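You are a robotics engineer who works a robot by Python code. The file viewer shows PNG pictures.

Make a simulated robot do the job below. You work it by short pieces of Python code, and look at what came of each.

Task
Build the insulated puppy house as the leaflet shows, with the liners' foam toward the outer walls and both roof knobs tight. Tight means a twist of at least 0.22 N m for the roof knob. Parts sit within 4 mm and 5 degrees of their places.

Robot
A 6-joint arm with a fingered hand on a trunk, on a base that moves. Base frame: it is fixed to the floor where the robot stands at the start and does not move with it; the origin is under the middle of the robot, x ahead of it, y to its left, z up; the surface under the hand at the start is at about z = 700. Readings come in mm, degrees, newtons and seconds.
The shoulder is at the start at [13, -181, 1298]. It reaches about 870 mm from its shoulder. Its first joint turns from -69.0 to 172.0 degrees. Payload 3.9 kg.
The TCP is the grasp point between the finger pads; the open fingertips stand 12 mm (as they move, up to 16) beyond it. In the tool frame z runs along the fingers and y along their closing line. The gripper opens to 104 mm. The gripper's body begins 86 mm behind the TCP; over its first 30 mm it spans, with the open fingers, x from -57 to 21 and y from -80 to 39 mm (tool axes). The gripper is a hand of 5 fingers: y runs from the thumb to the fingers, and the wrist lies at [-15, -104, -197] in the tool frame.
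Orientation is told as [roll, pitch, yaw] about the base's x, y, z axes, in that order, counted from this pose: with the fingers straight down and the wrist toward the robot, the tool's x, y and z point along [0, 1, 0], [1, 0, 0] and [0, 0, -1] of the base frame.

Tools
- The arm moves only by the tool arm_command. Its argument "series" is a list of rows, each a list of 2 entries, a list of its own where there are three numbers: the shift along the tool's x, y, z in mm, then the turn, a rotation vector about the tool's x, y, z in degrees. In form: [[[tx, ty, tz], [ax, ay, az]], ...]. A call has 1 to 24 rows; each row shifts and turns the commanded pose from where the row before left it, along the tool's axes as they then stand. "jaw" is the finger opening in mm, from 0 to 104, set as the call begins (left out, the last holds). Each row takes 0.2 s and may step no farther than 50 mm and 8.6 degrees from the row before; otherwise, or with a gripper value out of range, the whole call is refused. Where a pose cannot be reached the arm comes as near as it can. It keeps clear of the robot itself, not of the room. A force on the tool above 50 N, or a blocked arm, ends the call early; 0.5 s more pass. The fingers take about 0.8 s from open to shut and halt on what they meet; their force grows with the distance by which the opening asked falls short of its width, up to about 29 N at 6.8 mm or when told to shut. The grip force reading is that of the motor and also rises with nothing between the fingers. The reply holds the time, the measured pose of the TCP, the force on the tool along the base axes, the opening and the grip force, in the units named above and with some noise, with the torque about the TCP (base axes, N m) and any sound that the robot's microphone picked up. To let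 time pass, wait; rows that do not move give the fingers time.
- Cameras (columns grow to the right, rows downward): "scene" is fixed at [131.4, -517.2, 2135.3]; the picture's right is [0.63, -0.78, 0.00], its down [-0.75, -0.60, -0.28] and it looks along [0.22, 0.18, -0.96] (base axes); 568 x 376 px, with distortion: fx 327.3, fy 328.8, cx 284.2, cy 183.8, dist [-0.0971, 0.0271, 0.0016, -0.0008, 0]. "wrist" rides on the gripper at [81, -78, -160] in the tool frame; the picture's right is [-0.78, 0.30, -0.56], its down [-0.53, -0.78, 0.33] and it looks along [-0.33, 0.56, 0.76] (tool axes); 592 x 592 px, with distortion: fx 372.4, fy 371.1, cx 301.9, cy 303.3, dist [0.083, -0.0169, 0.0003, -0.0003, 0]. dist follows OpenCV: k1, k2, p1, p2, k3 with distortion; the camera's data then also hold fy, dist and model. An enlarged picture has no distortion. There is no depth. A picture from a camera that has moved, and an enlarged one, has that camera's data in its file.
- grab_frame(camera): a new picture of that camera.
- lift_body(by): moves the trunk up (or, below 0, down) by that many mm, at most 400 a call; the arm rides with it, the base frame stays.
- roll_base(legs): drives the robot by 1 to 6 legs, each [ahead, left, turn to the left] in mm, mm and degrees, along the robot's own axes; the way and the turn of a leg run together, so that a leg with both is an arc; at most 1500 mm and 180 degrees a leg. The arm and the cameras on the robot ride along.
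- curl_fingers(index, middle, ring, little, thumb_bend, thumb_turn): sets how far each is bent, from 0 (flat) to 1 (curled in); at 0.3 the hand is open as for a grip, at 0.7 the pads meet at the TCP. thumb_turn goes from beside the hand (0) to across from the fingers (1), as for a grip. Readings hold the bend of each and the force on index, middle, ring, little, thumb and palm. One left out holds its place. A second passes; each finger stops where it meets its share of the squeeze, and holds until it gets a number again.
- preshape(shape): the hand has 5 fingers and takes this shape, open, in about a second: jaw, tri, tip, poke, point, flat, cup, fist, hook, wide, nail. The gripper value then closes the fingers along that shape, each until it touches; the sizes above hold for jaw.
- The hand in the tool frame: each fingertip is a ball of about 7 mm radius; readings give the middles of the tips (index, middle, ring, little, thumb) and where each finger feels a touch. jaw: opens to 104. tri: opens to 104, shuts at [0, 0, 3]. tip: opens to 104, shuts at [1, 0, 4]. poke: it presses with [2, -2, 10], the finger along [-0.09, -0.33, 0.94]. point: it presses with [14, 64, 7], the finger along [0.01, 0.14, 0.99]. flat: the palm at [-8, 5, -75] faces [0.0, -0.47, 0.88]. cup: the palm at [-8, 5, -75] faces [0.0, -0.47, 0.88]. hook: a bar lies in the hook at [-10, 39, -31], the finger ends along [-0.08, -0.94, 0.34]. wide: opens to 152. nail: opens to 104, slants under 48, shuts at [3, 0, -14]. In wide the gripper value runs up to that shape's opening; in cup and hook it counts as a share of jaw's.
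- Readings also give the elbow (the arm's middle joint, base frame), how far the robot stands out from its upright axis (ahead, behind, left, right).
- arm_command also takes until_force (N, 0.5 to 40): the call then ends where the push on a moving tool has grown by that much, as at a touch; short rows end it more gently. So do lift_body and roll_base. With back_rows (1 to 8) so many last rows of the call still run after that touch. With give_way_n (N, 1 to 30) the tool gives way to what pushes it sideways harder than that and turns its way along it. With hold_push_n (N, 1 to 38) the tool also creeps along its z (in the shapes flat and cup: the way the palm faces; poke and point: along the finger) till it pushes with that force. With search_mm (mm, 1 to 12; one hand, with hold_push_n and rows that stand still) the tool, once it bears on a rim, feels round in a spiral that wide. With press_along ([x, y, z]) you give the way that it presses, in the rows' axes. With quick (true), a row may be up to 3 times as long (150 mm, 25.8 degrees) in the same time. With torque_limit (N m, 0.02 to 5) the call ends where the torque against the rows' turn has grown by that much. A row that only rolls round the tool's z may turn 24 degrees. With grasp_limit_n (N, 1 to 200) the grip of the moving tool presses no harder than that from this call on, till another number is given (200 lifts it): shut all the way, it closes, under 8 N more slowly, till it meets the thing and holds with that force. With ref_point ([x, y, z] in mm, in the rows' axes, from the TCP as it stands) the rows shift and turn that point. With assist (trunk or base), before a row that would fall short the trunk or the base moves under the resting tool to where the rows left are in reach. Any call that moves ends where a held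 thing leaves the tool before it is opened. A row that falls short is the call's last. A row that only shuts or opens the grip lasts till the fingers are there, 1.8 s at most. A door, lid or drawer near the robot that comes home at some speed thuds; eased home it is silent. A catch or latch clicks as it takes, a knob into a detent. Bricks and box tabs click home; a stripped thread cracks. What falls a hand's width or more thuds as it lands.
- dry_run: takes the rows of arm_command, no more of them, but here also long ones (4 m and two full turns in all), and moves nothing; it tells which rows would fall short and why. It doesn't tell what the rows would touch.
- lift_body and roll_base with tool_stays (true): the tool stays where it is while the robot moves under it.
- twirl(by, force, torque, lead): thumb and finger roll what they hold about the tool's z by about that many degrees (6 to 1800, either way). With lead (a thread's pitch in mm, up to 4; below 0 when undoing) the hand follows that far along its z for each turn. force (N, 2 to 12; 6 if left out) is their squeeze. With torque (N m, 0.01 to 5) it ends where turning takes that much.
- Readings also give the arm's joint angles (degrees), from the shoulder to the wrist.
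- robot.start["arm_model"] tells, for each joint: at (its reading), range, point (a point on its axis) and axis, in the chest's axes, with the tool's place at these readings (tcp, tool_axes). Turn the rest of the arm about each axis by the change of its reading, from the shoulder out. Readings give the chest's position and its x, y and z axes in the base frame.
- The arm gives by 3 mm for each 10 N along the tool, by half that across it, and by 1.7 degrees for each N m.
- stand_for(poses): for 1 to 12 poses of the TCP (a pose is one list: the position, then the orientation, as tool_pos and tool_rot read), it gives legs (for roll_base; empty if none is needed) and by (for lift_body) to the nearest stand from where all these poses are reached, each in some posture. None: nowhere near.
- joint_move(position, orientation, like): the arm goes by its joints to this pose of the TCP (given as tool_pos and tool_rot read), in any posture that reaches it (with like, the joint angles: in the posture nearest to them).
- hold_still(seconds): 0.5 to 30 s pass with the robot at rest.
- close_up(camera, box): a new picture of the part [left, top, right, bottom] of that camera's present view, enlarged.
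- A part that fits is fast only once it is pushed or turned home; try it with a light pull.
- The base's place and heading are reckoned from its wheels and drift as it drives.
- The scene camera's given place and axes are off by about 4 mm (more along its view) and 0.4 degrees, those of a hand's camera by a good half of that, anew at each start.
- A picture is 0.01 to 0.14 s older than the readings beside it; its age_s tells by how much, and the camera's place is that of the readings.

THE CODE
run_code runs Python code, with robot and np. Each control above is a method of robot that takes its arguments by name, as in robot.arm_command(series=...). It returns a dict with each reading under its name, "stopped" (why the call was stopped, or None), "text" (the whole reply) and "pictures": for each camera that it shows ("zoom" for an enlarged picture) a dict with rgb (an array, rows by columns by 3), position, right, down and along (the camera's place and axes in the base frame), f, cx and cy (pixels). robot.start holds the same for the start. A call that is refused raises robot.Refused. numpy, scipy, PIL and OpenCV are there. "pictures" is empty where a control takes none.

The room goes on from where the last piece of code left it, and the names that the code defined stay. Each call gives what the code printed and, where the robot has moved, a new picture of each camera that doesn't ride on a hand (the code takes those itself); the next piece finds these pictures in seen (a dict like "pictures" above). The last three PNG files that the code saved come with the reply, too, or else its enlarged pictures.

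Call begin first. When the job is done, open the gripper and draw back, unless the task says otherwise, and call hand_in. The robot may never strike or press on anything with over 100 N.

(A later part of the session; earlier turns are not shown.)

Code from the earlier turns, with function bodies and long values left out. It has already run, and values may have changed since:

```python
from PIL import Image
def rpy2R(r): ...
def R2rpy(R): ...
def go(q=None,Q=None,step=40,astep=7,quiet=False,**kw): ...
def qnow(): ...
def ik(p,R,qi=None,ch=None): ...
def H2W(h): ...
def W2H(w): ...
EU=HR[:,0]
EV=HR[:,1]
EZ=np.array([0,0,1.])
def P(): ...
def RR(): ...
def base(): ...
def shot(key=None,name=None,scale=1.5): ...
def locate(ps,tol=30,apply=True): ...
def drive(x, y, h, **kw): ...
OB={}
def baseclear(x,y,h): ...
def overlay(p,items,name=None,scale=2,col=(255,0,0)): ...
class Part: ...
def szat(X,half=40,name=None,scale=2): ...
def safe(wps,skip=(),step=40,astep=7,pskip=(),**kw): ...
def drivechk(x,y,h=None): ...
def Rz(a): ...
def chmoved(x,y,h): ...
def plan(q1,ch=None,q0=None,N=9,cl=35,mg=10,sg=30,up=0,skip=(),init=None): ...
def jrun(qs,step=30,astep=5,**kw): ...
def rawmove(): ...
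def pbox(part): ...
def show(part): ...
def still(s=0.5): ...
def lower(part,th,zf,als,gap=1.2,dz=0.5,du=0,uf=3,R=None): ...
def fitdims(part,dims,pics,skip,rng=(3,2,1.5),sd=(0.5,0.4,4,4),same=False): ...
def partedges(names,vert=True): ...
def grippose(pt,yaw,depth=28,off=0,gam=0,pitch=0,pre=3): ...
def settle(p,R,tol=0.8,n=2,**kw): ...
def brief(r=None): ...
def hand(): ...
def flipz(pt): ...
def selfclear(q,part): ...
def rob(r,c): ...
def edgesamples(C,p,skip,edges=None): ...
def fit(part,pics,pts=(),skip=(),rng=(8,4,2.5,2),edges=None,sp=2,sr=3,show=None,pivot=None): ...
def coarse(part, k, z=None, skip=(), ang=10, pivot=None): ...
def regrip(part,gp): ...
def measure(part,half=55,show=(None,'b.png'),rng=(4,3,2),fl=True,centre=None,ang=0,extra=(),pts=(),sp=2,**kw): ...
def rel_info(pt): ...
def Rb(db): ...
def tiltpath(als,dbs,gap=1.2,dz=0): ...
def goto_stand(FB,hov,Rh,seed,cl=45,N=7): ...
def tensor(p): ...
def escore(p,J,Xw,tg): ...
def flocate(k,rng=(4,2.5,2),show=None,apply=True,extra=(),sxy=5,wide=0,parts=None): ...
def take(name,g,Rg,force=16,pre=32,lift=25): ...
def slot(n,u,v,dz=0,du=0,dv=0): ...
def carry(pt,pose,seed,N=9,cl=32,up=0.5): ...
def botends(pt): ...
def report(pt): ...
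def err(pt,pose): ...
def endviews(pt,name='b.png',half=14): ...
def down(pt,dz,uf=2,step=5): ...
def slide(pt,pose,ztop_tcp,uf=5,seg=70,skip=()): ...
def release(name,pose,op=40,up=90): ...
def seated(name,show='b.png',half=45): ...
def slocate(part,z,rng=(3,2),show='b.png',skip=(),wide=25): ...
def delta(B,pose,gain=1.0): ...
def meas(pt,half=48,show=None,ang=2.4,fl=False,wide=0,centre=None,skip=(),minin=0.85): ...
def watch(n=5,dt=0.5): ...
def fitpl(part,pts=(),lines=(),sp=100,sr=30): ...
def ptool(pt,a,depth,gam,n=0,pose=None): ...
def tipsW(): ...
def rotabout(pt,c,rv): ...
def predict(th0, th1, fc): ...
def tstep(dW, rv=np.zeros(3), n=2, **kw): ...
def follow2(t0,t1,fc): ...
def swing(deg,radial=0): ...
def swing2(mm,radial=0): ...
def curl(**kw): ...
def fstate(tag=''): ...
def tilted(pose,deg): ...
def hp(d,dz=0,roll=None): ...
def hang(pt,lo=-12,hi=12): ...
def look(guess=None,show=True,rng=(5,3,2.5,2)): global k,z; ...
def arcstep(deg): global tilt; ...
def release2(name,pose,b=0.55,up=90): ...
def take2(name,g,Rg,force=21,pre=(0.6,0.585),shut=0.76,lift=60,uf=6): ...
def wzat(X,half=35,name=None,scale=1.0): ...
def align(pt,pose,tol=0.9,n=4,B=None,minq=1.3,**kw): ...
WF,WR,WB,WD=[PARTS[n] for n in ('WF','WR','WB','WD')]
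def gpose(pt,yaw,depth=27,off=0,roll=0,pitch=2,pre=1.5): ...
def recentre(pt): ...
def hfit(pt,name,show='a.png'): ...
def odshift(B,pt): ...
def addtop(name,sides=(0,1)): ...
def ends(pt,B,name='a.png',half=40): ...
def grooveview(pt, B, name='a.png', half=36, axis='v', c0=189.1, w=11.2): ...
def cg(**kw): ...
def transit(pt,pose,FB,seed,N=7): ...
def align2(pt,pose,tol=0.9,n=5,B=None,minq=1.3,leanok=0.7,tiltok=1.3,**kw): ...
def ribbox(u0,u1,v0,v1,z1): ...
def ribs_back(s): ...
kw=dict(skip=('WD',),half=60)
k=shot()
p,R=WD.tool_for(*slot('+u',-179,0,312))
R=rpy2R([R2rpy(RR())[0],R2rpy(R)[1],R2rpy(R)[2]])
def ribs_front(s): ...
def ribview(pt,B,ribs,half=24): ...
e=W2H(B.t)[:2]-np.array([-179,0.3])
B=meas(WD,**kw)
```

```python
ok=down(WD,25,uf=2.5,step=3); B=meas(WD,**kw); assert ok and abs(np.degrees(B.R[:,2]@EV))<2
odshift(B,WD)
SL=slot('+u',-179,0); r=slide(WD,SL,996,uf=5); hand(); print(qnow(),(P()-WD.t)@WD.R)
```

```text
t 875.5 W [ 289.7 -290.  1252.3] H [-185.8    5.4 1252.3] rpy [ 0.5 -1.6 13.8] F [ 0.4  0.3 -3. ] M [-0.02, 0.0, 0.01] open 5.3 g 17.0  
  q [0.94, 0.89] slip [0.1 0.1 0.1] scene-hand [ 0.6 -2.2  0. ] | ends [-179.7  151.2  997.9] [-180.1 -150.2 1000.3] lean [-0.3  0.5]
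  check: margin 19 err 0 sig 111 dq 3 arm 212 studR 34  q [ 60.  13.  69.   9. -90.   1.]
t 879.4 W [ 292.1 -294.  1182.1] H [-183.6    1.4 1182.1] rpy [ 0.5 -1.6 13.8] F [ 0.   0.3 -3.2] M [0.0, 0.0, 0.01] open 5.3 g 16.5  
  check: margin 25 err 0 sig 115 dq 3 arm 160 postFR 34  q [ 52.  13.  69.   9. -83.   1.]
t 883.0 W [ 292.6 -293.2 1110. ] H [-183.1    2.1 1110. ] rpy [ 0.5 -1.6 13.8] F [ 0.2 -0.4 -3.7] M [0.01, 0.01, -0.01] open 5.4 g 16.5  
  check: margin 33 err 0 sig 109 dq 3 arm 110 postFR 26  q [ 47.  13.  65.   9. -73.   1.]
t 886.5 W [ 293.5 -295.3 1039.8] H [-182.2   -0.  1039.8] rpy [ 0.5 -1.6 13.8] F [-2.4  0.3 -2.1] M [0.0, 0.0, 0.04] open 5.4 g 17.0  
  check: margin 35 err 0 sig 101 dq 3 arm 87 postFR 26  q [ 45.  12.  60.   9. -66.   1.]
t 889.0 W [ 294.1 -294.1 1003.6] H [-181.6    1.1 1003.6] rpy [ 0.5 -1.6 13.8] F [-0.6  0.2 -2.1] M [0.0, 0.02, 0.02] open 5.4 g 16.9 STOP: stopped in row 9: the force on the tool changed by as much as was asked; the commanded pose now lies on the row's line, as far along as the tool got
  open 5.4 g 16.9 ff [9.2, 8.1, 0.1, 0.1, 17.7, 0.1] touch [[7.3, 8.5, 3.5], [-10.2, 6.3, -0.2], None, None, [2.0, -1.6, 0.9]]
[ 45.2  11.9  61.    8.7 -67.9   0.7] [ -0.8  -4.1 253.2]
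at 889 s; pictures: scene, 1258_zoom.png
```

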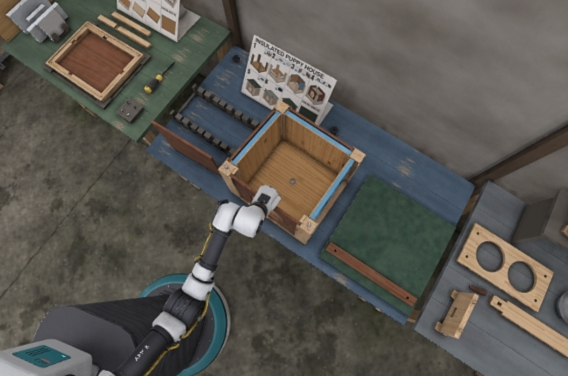

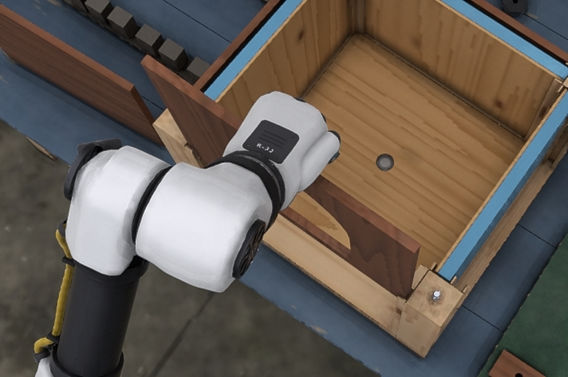

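```python
release2('WD',SL,b=0.52,up=110)
k,z=seated('WD',half=55); overlay(k,[WD.c()],'a.png',1.25); addtop('WD')
```

```text
curl [0.53, 0.53, 0.97, 0.96, 0.53, 1.0] ff [0.1, 0.0, 0.0, 0.0, 0.0, 0.0] open 45.5 F [-0.1  0.   0.2]  []
  check: margin 33 err 0 sig 102 dq 3 arm 91 postFR 26  q [ 53.  13.  68.   9. -82.   1.]
t 892.3 W [ 292.9 -294.9 1113.9] H [-182.9    0.4 1113.9] rpy [ 0.5 -1.6 13.8] F [-1.3 -0.1  0.5] M [0.0, -0.01, 0.01] open 45.6 g 0.0  
  flocate: shift [ 0.6 -1. ] yaw -0.05 dz -0.6 n 245 / 273 res 0.27
  fit: d [ 0.4 -0.1 -0. ] rot [-0.19, 0.07, -0.04] n ['37/39', '38/39'] res 0.11 inl 1.00
  top corners [[-183.1, 151.1, 1026.5], [-173.5, 151.1, 1026.5], [-183.3, -150.4, 1027.5], [-173.7, -150.4, 1027.5]]
at 893 s; pictures: scene, b.png, a.png
```

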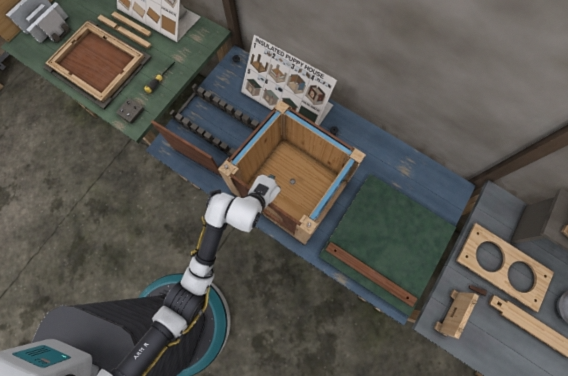

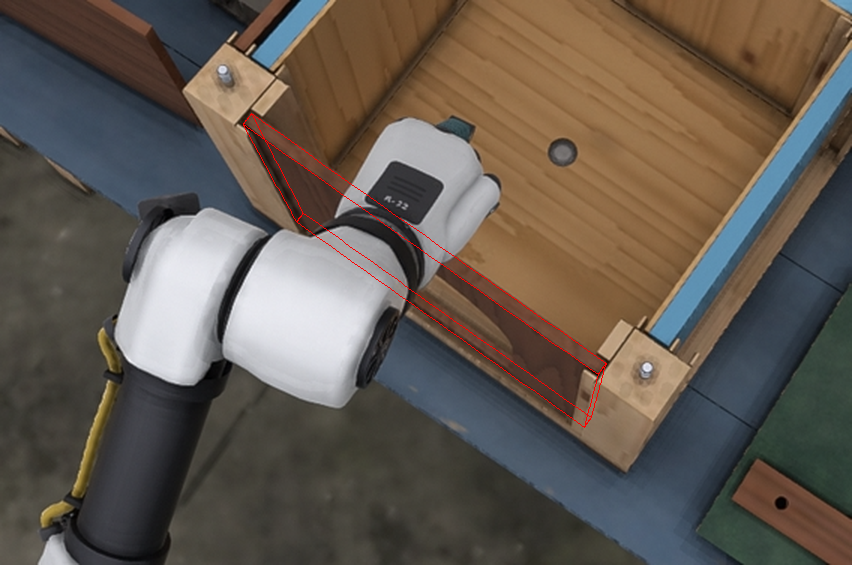

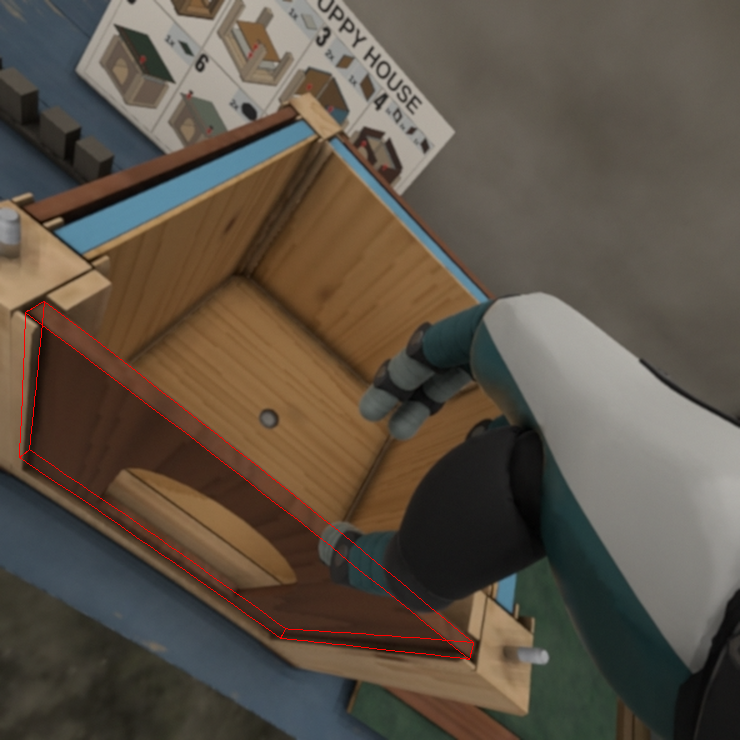

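```python
r=safe([(P()+EZ*70,None)],step=30)
g,Rg=gpose(WF,8,depth=15,pitch=0,pre=4.5,off=3.6)
FB=(-450,180,20)
goto_stand(FB,g+EZ*240,Rg,[65,8,56,0,-90,3])
still(); k=shot(); locate([k]); k=shot(); flocate(k,wide=8,show='a.png'); print(base())
r=safe([(g+EZ*65,Rg)],step=25); settle(g+EZ*65,Rg)
still(); k=shot(); flocate(k,parts=[]); z=szat(WF.c().mean(0),45)
for loc in (WF.loc,WR.loc):
    A=Part(loc,WF.R,WF.t); fit(A,[k,z],rng=(4,2.5,2),sp=2,sr=1,skip=('WF',),pivot=WF.c().mean(0),show=('b.png','c.png')); print(A.c().round(1)[[0,1,6,7]].tolist())
print(WF.c().round(1)[[0,1,6,7]].tolist(),WR.loc[[1,7]])
```

```text
check: margin 25 err 0 sig 114 dq 3 arm 124 WD 32  q [ 60.  13.  69.   9. -90.   1.]
t 894.0 W [ 293.8 -297.1 1182.2] H [-182.1   -1.9 1182.2] rpy [ 0.5 -1.6 13.8] F [-0.4  0.2 -0.2] M [0.01, -0.04, 0.02] open 45.6 g 0.0  
hover q [ 61.5   6.4  66.2   1.4 -90.7   3.3] 8.589078504248362e-05
  check: margin 24 err 0 sig 114 dq 1 arm 190 WD 32  q [ 61.   7.  67.   2. -91.   3.]
t 896.8 W [ 286.9 -246.3 1183.2] H [-186.2   49.2 1183.2] rpy [ 0.4  0.  13.3] F [-0.1  0.  -0.4] M [0.02, 0.07, 0.02] open 45.6 g 0.1  
drive: arm 161 studL 32 part 1000000000  base 384
t 899.7 W [ 283.9  141.3 1182.7] H [-168.   436.4 1182.7] rpy [ 0.2  0.1 13.4] F [0.2 0.1 0.5] M [0.03, -0.01, 0.0] open 45.4 g 0.1  
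base [-454.3  183.    20.4] stands out [738.0, 323.0, 296.0, 361.0]
matches [89]
shift [ 1.4 -2.9] yaw -0.33 sd [1.7 3.3 4.9] res 0.59 rest [ 0.  -0.   0.   0.2 -0.1  0.2]
  wide [70.1  0.   0.   0.  32. ]
  flocate: shift [-0.9  0. ] yaw 0.15 dz 1.0 n 179 / 180 res 0.33
[-453.8  182.2   20.2]
  check: margin 24 err 0 sig 106 dq 4 arm 69 WF 32  q [ 46.   6.  61.   2. -70.   4.]
t 902.1 W [ 285.2  137.2 1011.1] H [-166.9  432.3 1011.1] rpy [-0.1  0.  12.6] F [ 0.2 -0.4  0.1] M [0.01, 0.02, -0.01] open 45.4 g 0.1  
  flocate: shift [ 0.7 -3.4] yaw -0.03 dz 0.0 n 33 / 33 res 0.18
  fit: d [ 0.4 -0.4  0.4] rot [-0.22, -0.26, 0.07] n ['79/110', '132/133'] res 0.40 inl 0.93
[[261.5, 269.1, 699.8], [260.2, 270.1, 979.9], [312.1, -8.4, 701.1], [311.0, -7.5, 938.9]]
  fit: d [0.6 0.6 0.9] rot [-0.07, 0.01, -0.02] n ['73/108', '133/133'] res 0.29 inl 0.95
[[261.5, 270.4, 700.8], [261.6, 270.8, 976.2], [311.4, -7.0, 701.1], [311.5, -6.8, 936.4]]
[[260.7, 270.0, 700.0], [260.7, 270.0, 980.1], [311.0, -7.6, 700.0], [311.0, -7.6, 937.9]] [[-140.9   -4.5  275.5]
 [ 140.9    4.5  235.3]]
at 904 s; pictures: scene, a.png, b.png, c.png
```

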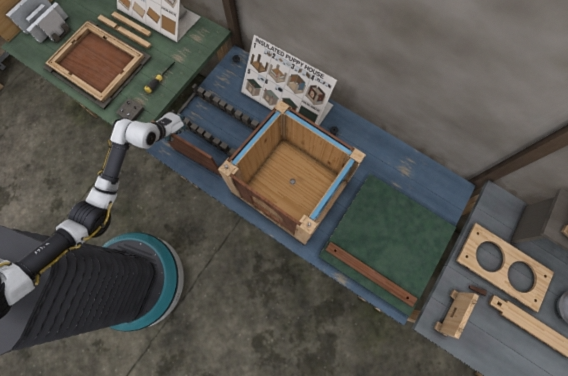

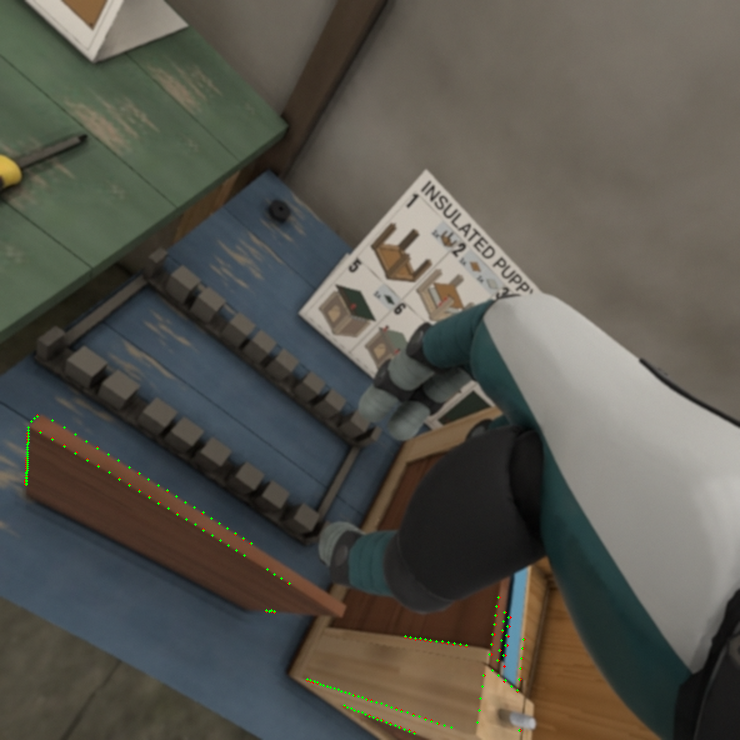

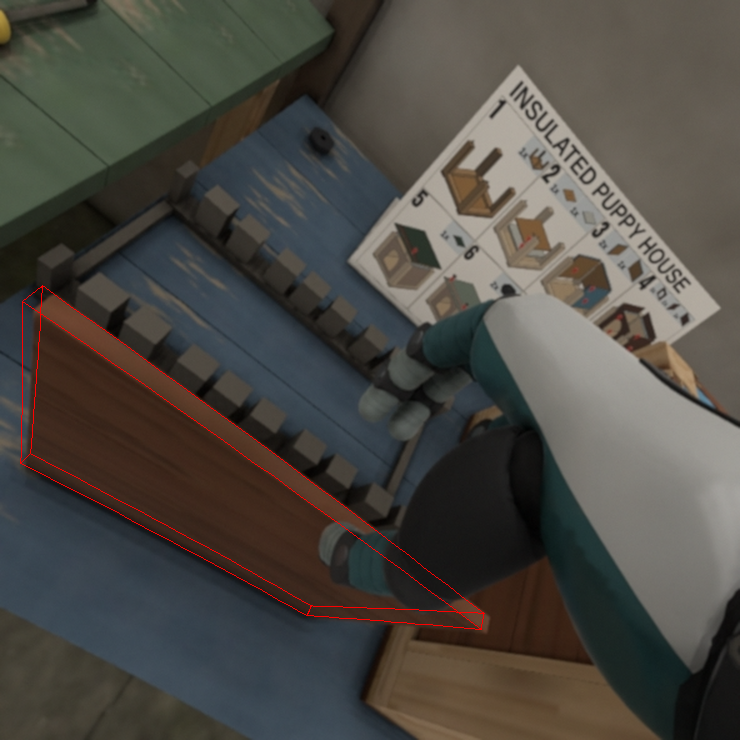

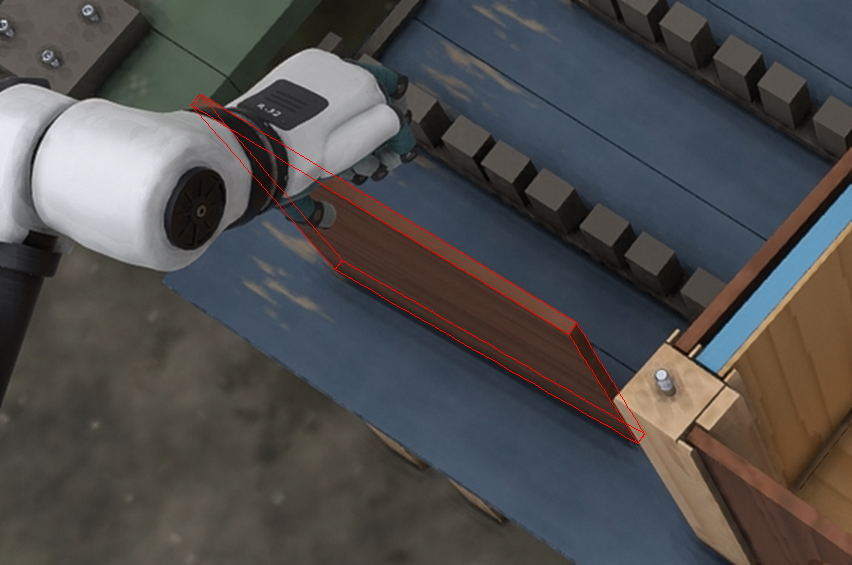

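```python
WF.loc=WR.loc.copy(); WF.R,WF.t=A.R,A.t; fit(WF,[z],rng=(2.5,2),sp=np.array([2,2,.3]),sr=np.array([.1,.1,1]),skip=('WF',),pivot=WF.c().mean(0)); WF.t[2]=700; OB['WF']=pbox(WF)
k=shot(); locate([k]); k=shot(); flocate(k,wide=6); overlay(k,[WF.c()],'a.png',1.25)
g,Rg=gpose(WF,8,depth=15,pitch=0,pre=4.5,off=3.6); g=g-Rg[:,1]*2; print(g,P())
```

```text
fit: d [-0.   0.2  0. ] rot [-0.0, 0.02, -0.0] n ['133/133'] res 0.28 inl 0.90
matches [229]
shift [-0.8  1.2] yaw 0.05 sd [1.3 1.8 2.8] res 0.56 rest [-0.   0.  -0.1  0.  -0.9  0.4]
  wide [40.   0.   3.   0.  14.9]
  flocate: shift [0.2 2.9] yaw -0.20 dz -0.1 n 103 / 103 res 0.38
[283.3 138.8 940.9] [ 284.7  140.3 1011.3]
at 904 s; pictures: a.png
```

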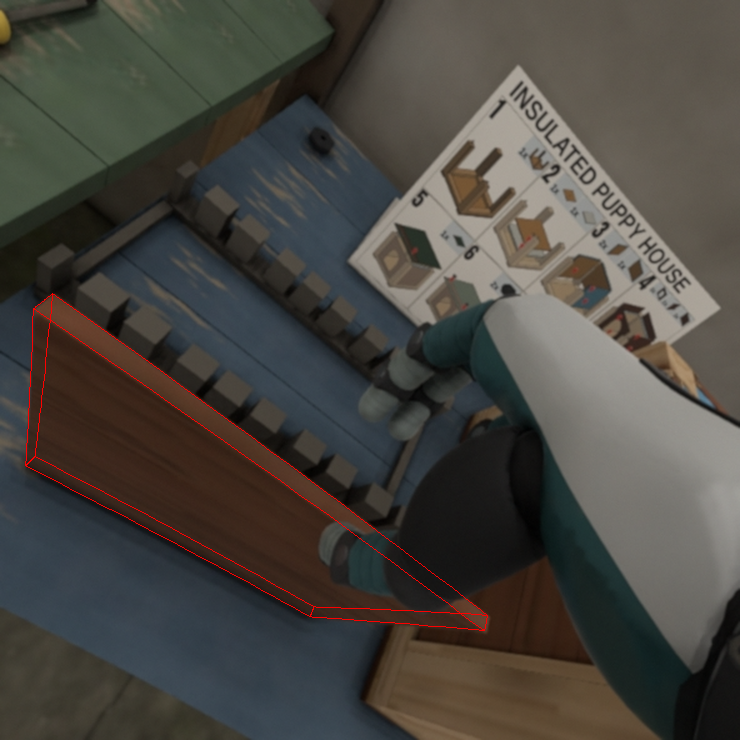

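```python
take2('WF',g,Rg,force=21,pre=(0.625,0.62),shut=0.8,lift=45,uf=10)
hfit(WF,'WF'); B=meas(WF,show=('a.png','b.png'),skip=('WF',))
```

```text
check: margin 29 err 0 sig 87 dq 4 arm 169 postFL 21  q [ 45.   6.  51.   1. -59.   4.]
t 906.8 W [282.9 138.5 941.2] H [-169.2  433.7  941.2] rpy [ 0.2  0.  12.7] F [-0.   0.8 -0.4] M [-0.01, 0.02, 0.0] open 45.4 g 0.0  
  curl [0.62, 0.62, 0.97, 0.96, 0.62, 1.0] ff [0.0, 0.1, 0.0, 0.0, 0.1, 0.0] open 21.9 F [ 0.7 -0.1  0.9]  []
  curl [0.67, 0.69, 0.97, 0.96, 0.68, 1.0] ff [9.6, 8.9, 0.1, 0.0, 18.5, 0.0] open 5.4 F [-0.2  0.5  0.1]  []
  open 5.4 g 18.6 ff [9.6, 8.9, 0.0, 0.0, 18.3, 0.0] touch [[8.2, 9.1, 2.9], [-10.3, 7.0, 1.7], None, None, [1.3, -1.7, 1.4]]
  check: margin 29 err 0 sig 87 dq 4 arm 167 postFL 21 part 86 postFL q [ 45.   6.  58.   2. -67.   4.]
t 912.6 W [284.2 138.9 985.5] H [-167.8  434.   985.5] rpy [ 0.4  0.1 12.8] F [ 0.6 -0.5 -2.9] M [0.0, 0.02, 0.01] open 5.5 g 18.3  
  open 5.5 g 18.3 ff [9.6, 8.5, 0.0, 0.0, 18.1, 0.0] touch [[8.0, 9.2, 2.4], [-10.3, 6.1, 2.5], None, None, [0.6, -1.3, 2.1]]
  recentre 0.4
  coarse [ 0.8  0.8 -1.6] score 24 (median 8)
  fit: d [ 1.6 -0.4  0.9] rot [-0.52, -0.04, 0.88] n ['100/100'] res 0.15 inl 1.00
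  gp [ -6.6  -3.9 238.9]
  q [1.0, 0.98] slip [ 0.1  0.3 -0. ] scene-hand [-0.2 -0.1  0. ] | ends [-180.3  569.5  747.6] [-157.5  288.6  745.5] lean [ 1.3 -0.3]
at 913 s; pictures: scene, a.png, b.png
```

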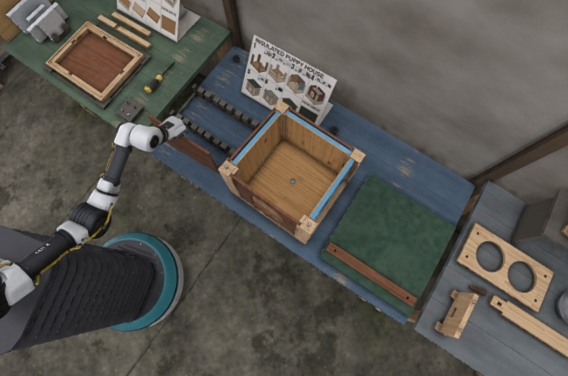

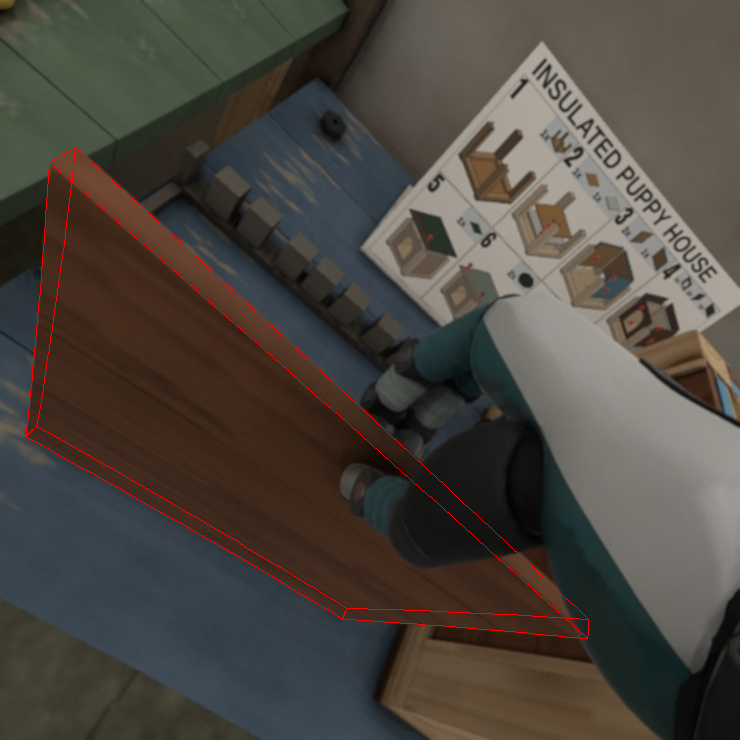

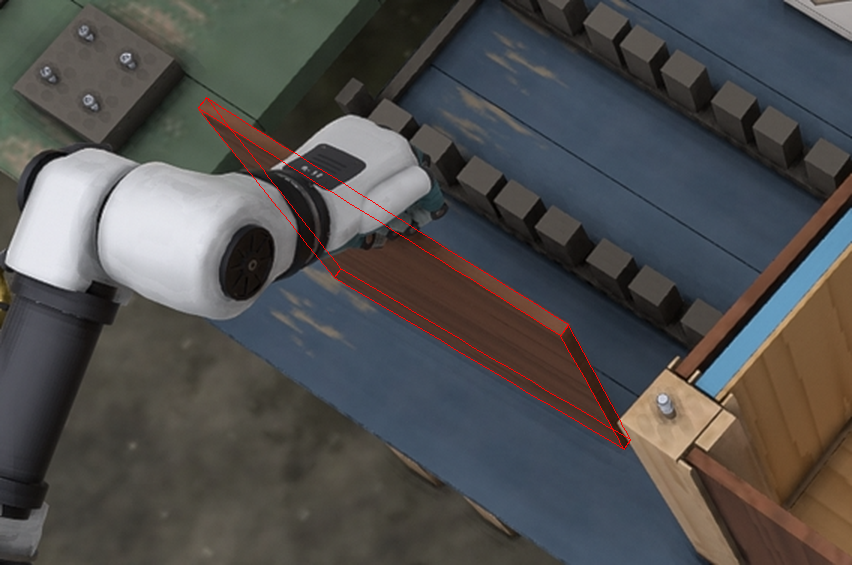

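```python
r=safe([(np.r_[P()[:2],1331],None)],step=22)
FB=(-50,-975,66); pose=slot('+v',5,-200,343)
hov,Rh=WF.tool_for(*pose); ch=chmoved(*FB); qh,e=ik(hov,Rh,np.array([88,8,43,21,-101,-30.]),ch); print(qh,e,R2rpy(Rh),'base',baseclear(*FB)); assert e<1
qs=plan(qh,N=7,cl=35,up=0.6); print('self',min(round(selfclear(q,WF)) for q in qs))
jrun(qs,step=30,astep=4); hand()
assert drivechk(-200,-800,66)>20; drive(-200,-800,66)
assert drivechk(*FB)>20; drive(*FB); WF.follow(); hand()
still(1); hfit(WF,'WF'); kw=dict(skip=('WF',),half=60)
B=meas(WF,wide=20,**kw); odshift(B,WF)
k=shot(); flocate(k,show='c.png'); WF.follow()
B=meas(WF,show=('a.png','b.png'),**kw); hand()
```

```text
check: margin 15 err 0 sig 97 dq 4 arm 173 postFL 26 part 45 table q [  81.    6.   56.    0. -100.    2.]
t 917.4 W [ 283.   138.2 1331.3] H [-169.1  433.4 1331.3] rpy [ 0.3  0.1 12.8] F [ 0.6  0.5 -4.3] M [-0.02, 0.0, 0.0] open 5.4 g 17.9  
[  83.5   13.    54.5   28.2 -106.3  -29. ] 0.0008875968451893832 [-0.3 -0.9 98.3] base 88.49233121618374
self 68
  check: margin 8 err 0 sig 78 dq 4 arm 373 studL 29 part 107 postFL q [  83.   14.   55.   29. -107.  -29.]
t 921.0 W [ 269.   133.9 1328.9] H [-183.3  429.9 1328.9] rpy [-0.1 -0.7 52.6] F [ 0.  -1.2 -3.9] M [-0.05, 0.02, 0.01] open 5.4 g 17.8  
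  open 5.4 g 17.8 ff [9.4, 8.2, 0.1, 0.0, 17.8, 0.0] touch [[8.1, 8.7, 1.8], [-9.9, 6.2, 2.0], None, None, [1.4, -1.8, 1.3]]
drive: arm 252 studR 8 part 32 studL base 251
t 930.3 W [ 353.5 -340.6 1328.7] H [-124.9  -48.5 1328.7] rpy [ 0.  -0.7 97.6] F [-0.3 -0.3 -3.2] M [-0.03, 0.0, 0.0] open 5.5 g 17.2  
base [-189.2 -813.4   65.5] stands out [711.0, 308.0, 284.0, 410.0]
drive: arm 264 studR 8 part 32 studR base 88
t 933.1 W [ 493.8 -503.6 1328.3] H [   6.4 -219.  1328.3] rpy [-0.1 -0.7 97.6] F [ 0.4  0.2 -3.4] M [-0.01, 0.01, 0.02] open 5.5 g 17.3  
base [ -49.1 -976.9   65.3] stands out [712.0, 313.0, 289.0, 409.0]
  open 5.5 g 17.3 ff [9.4, 8.0, 0.0, 0.0, 17.4, 0.0] touch [[8.4, 8.8, 2.2], [-10.2, 6.9, 0.6], None, None, [0.9, -2.6, 1.0]]
  recentre -1.6
  coarse [-0.   0.8 -1.6] score 26 (median 9)
  fit: d [ 0.8  0.6 -0.1] rot [-0.17, -0.19, 0.2] n ['103/105'] res 0.11 inl 1.00
  gp [ -7.4  -3.1 239.1]
  q [0.99, 0.76] slip [0.2 0.  0. ] scene-hand [-5.2 -0.3  0.1] | ends [-135.6 -212.2 1091.6] [ 146.  -222.2 1087.2] lean [0.9 0.2]
  flocate: shift [-0.2 -0. ] yaw 0.04 dz -0.2 n 110 / 135 res 0.38
  q [0.99, 0.75] slip [-0.1 -0.  -0. ] scene-hand [ 0.2 -0.1  0.1] | ends [-135.6 -212.5 1091.6] [ 146.  -222.6 1087.2] lean [0.9 0.3]
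  open 5.5 g 17.1 ff [9.4, 8.0, 0.0, 0.0, 17.5, 0.0] touch [[7.8, 9.4, 2.0], [-11.1, 5.9, 1.9], None, None, [0.8, -1.9, 2.0]]
at 935 s; pictures: scene, c.png, a.png, b.png
```

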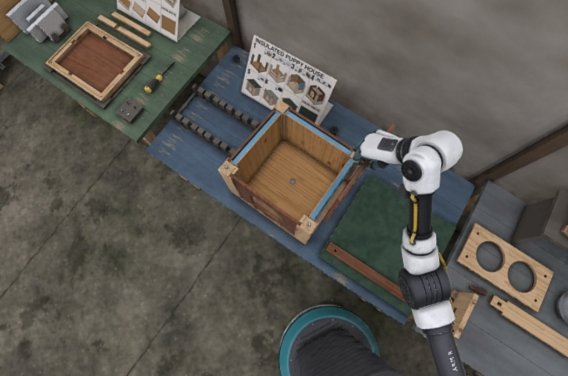

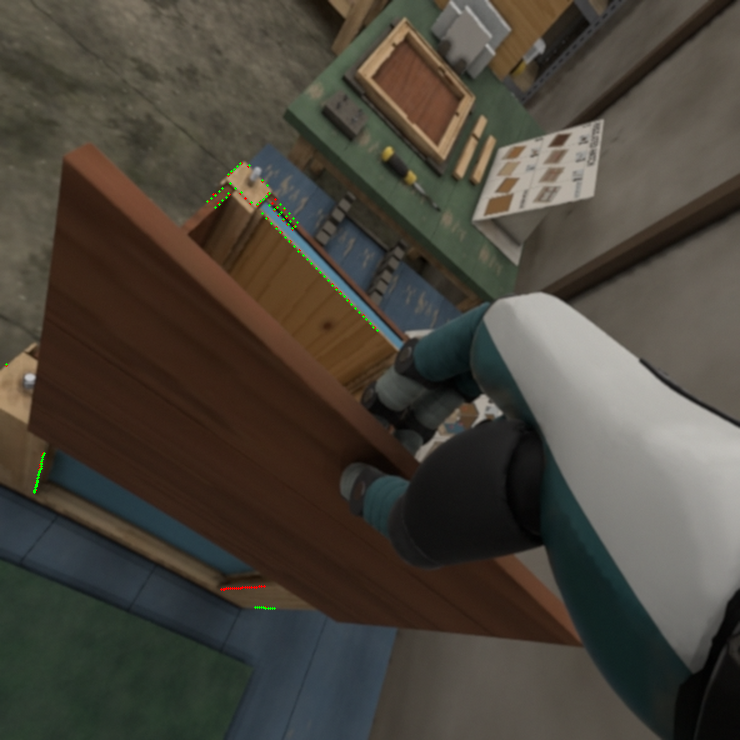

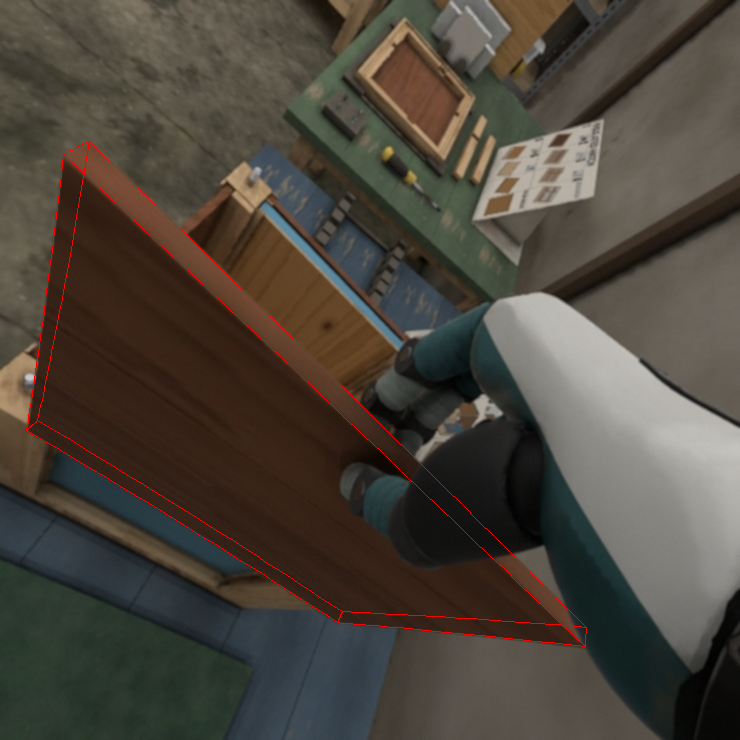

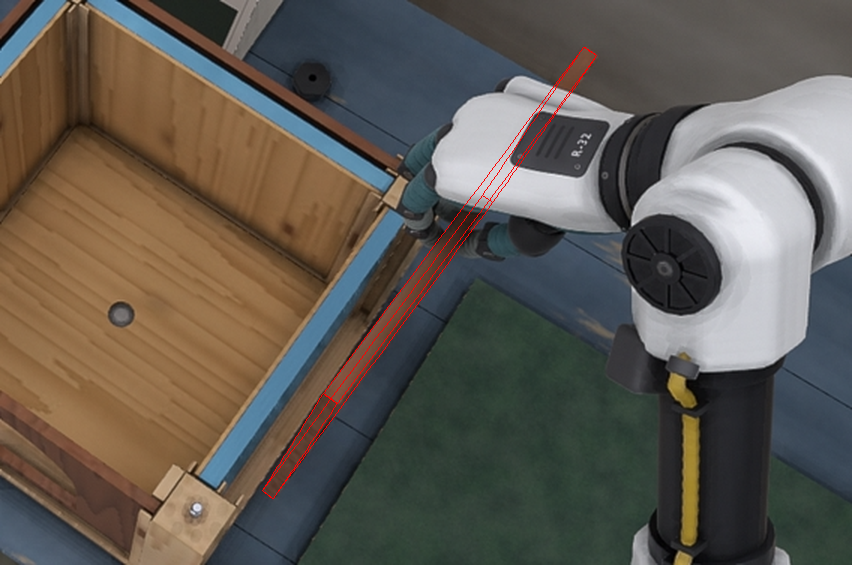

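```python
p,R=WF.tool_for(*slot('+v',0,-189.1,305,du=5)); R=rpy2R([R2rpy(RR())[0],R2rpy(R)[1],R2rpy(R)[2]])
r=safe([(p,R)],step=8,astep=1)
kw=dict(skip=('WF',),centre=H2W([0,-189,1130]),half=62)
B=align2(WF,slot('+v',0,-189.1,285,du=3),**kw); hand()
def ribs_right(s): return [ribbox(-s*132,-s*142,-183.5,-178.5,1024 if s>0 else 985),ribbox(-s*132,-s*142,-199.7,-194.7,1024 if s>0 else 985)]
ribview(WF,B,ribs_right)
```

```text
check: margin 10 err 0 sig 59 dq 4 arm 301 LF 32 part 19 studR q [ 84.  11.  44.  27. -98. -34.]
t 936.9 W [ 483.3 -477.  1293.5] H [  -2.7 -191.9 1293.5] rpy [ 0.1 -0.8 99.6] F [-0.3  0.  -2.8] M [-0.01, 0.0, 0.0] open 5.5 g 17.5  
  q [1.0, 0.85] slip [-0.4 -0.2 -0. ] scene-hand [0.8 0.1 0.1] | ends [-139.  -190.6 1056.1] [ 142.7 -191.8 1051.9] lean [0.8 0.5]
  q [0.98, 0.88] slip [ 0.2  0.  -0.2] scene-hand [1.  1.2 0.1] | ends [-137.7 -189.1 1034.2] [ 144.1 -188.5 1030.1] lean [0.9 0.5]
  open 5.5 g 17.4 ff [9.4, 8.0, 0.1, 0.1, 17.5, 0.0] touch [[8.5, 9.6, 1.7], [-10.6, 7.6, 0.9], None, None, [1.3, -1.9, 1.5]]
[[-138.5, -195.0, 1034.0], [143.3, -194.3, 1030.3]] [[-137.7, -193.7, 1034.3], [144.1, -193.1, 1030.1]]
at 939 s; pictures: scene, a.png, b.png
```

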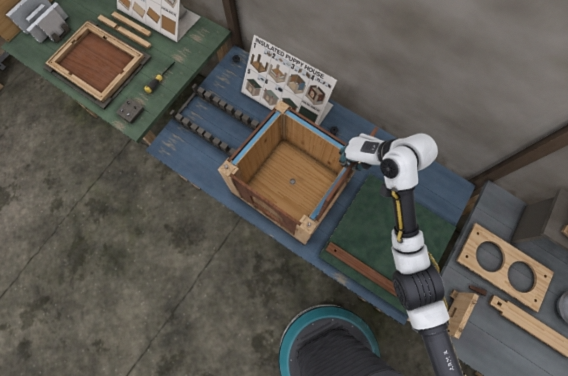

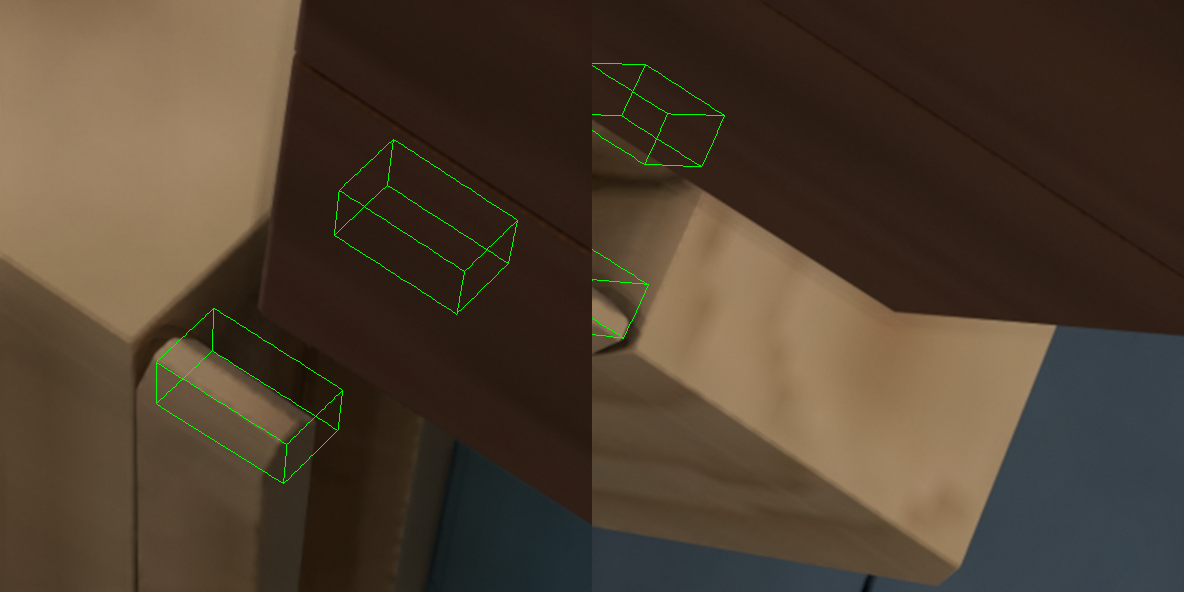

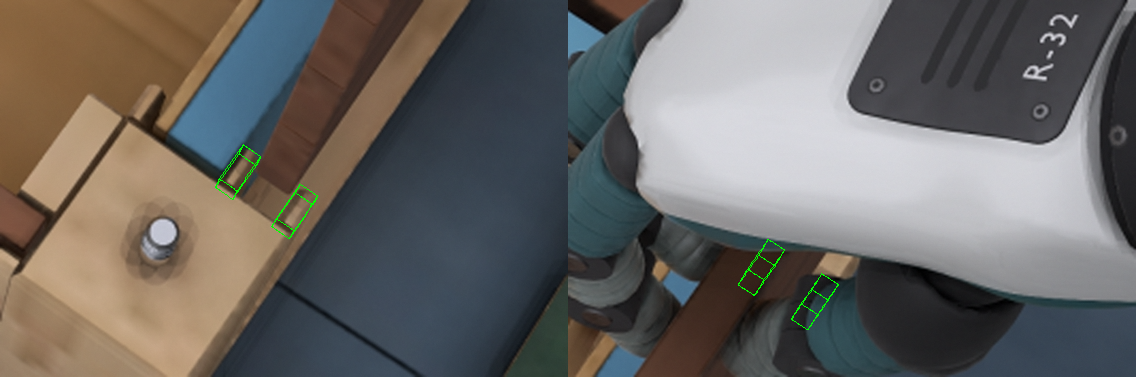

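```python
ok=down(WF,32,uf=2.2,step=3); print(ok)
B=meas(WF,**kw)
if ok:
    go(P()-EU*3.5-EZ*6,None,step=2,quiet=True); WF.follow(); B=meas(WF,**kw)
ribview(WF,B,ribs_right)
```

```text
t 942.5 W [ 485.8 -476.6 1241.8] H [  -0.2 -191.6 1241.8] rpy [  0.   -0.6 100. ] F [-0.5 -0.3 -3.6] M [-0.03, 0.0, 0.01] open 5.5 g 16.9  
True
  q [0.97, 0.82] slip [0.2 0.3 0.3] scene-hand [-0.   1.6  0. ] | ends [-138.3 -188.4 1005.6] [ 143.5 -186.8 1000.4] lean [1.1 0.4]
  q [0.99, 0.81] slip [-0.1 -0.1  0. ] scene-hand [-0.7  0.6  0. ] | ends [-141.7 -188.6  999.3] [ 140.  -187.2  994.5] lean [1.  0.4]
[[-140.9, -194.0, 999.2], [140.8, -191.9, 994.6]] [[-141.7, -193.1, 999.3], [140.0, -191.8, 994.6]]
at 945 s; pictures: scene, a.png, b.png
```

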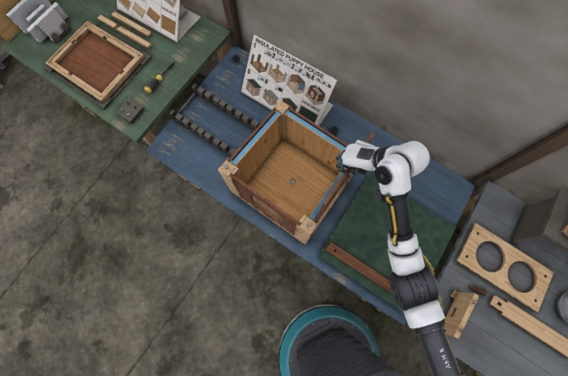

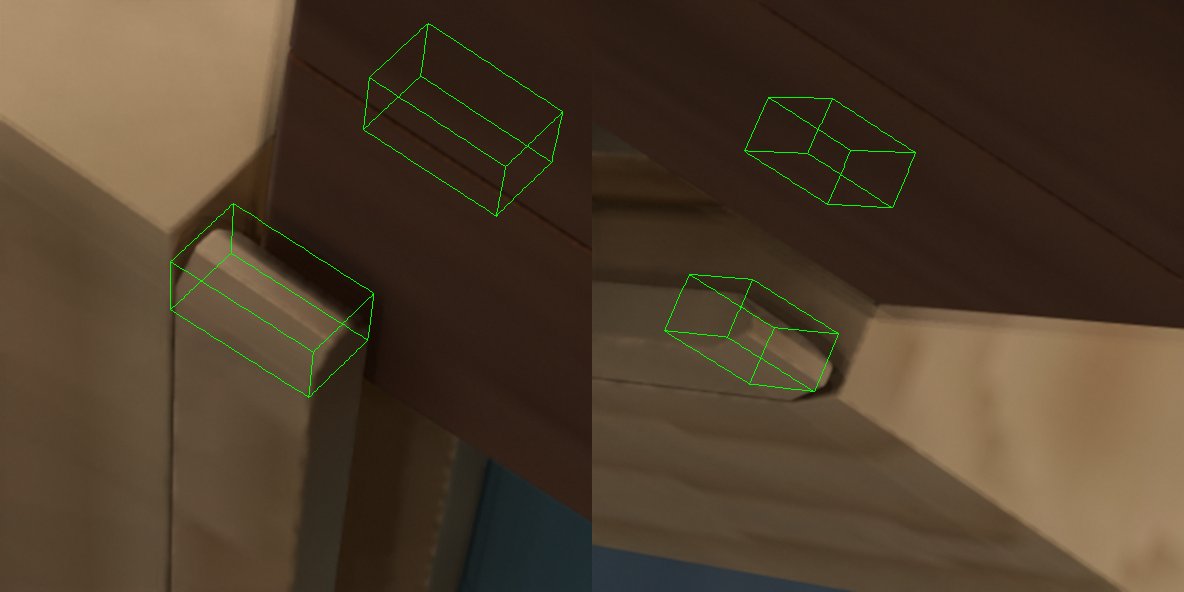

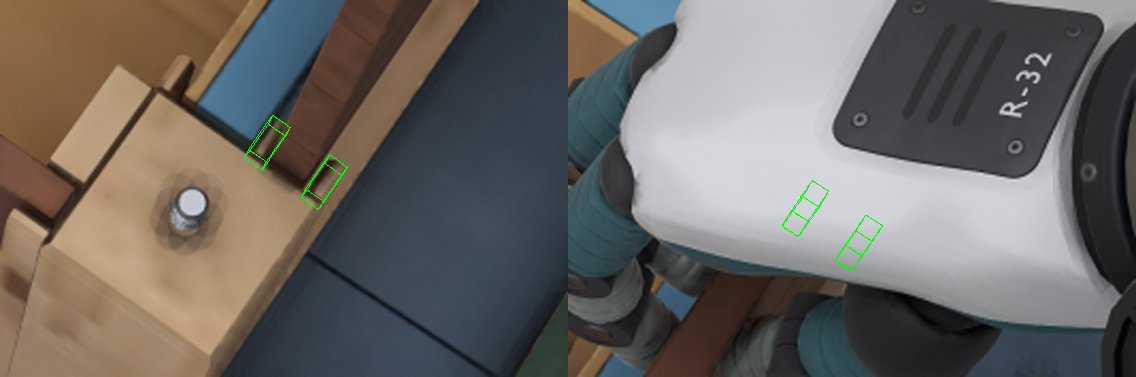

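```python
go(P()-EV*1.1-EZ*3,Rz(-0.42)@RR(),quiet=True); WF.follow(); B=meas(WF,**kw)
a,b=botends(B); print(a,b); ribview(WF,B,ribs_right)
```

```text
q [0.97, 0.86] slip [-0.4  0.  -0.2] scene-hand [0.9 0.7 0.1] | ends [-139.6 -188.4  994.2] [ 142.1 -189.3  990.7] lean [0.7 0.4]
[-139.6 -188.4  994.2] [ 142.1 -189.3  990.7]
[[-140.5, -193.6, 994.1], [141.3, -194.6, 990.8]] [[-139.6, -192.9, 994.2], [142.1, -193.9, 990.8]]
at 946 s; pictures: scene, a.png, b.png
```

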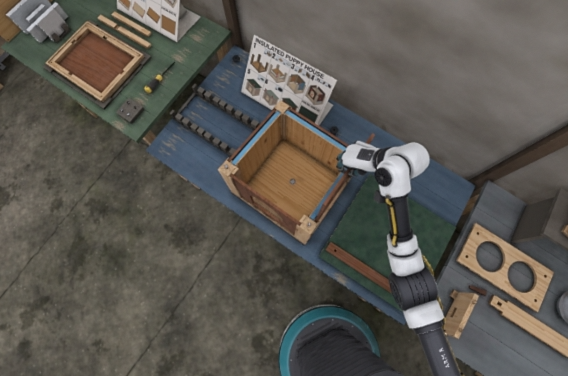

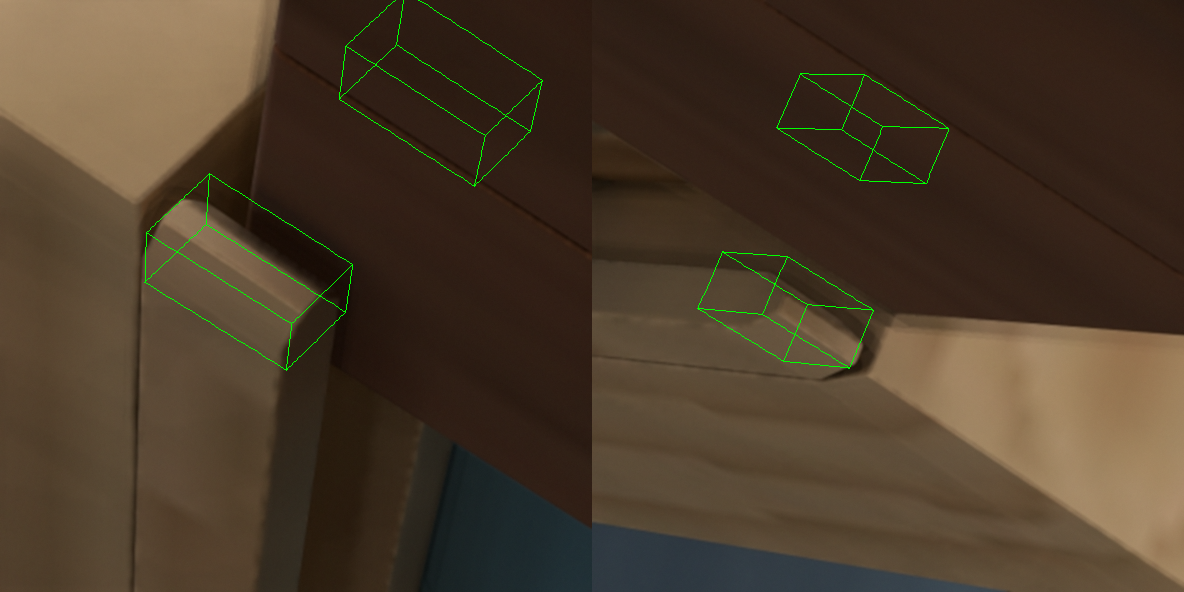

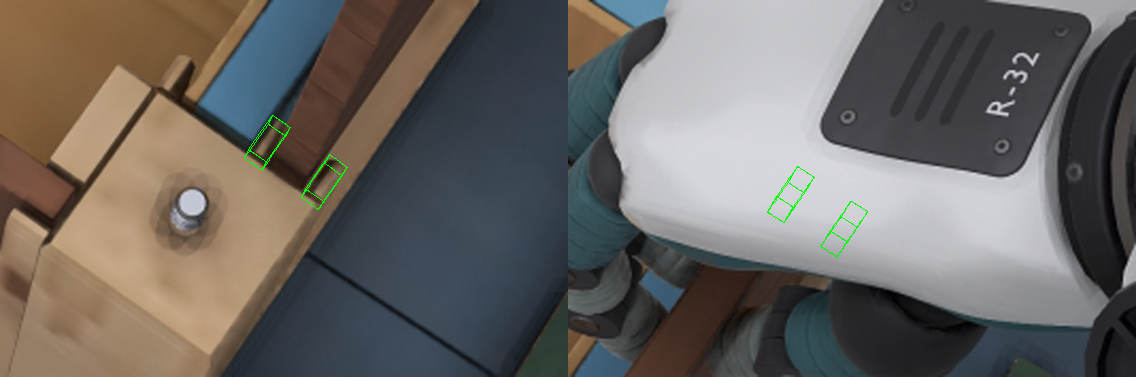

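```python
go(P()-EU*2.5-EZ*1,None,step=1.5,quiet=True); WF.follow(); B=meas(WF,**kw)
r=go(P()-EU*0.5-EZ*10,None,step=1.5,until_force=2.2); WF.follow()
B=meas(WF,**kw)
if not r['stopped'] and np.degrees(B.R[:,2]@EU)>-0.5:
    ok=down(WF,30,uf=2.5,step=3); B=meas(WF,**kw)
ends(WF,B,half=30)
```

```text
q [0.99, 0.89] slip [ 0.1 -0.1  0.2] scene-hand [-0.1  0.8  0. ] | ends [-142.  -188.5  994.2] [ 139.8 -189.1  991.4] lean [0.6 0.5]
t 948.8 W [ 479.1 -476.1 1222.2] H [  -6.8 -190.7 1222.2] rpy [-0.3 -0.8 99.7] F [ 0.9 -0.6 -3.2] M [0.01, 0.0, 0.0] open 5.5 g 17.1  
  q [0.98, 0.87] slip [-0.1 -0.5 -0.2] scene-hand [0.3 0.5 0. ] | ends [-140.6 -188.5  983. ] [ 141.2 -189.6  982.4] lean [0.1 0.4]
t 951.7 W [ 478.5 -476.1 1190.8] H [  -7.4 -190.6 1190.8] rpy [-0.3 -0.8 99.7] F [-0.3  0.8 -3.6] M [-0.03, 0.02, -0.02] open 5.5 g 17.4  
  q [0.98, 0.95] slip [-0.   0.2  0.2] scene-hand [0.4 0.4 0. ] | ends [-141.6 -188.9  952.4] [ 140.2 -189.3  951. ] lean [0.3 0.6]
at 952 s; pictures: scene, a.png, b.png
```

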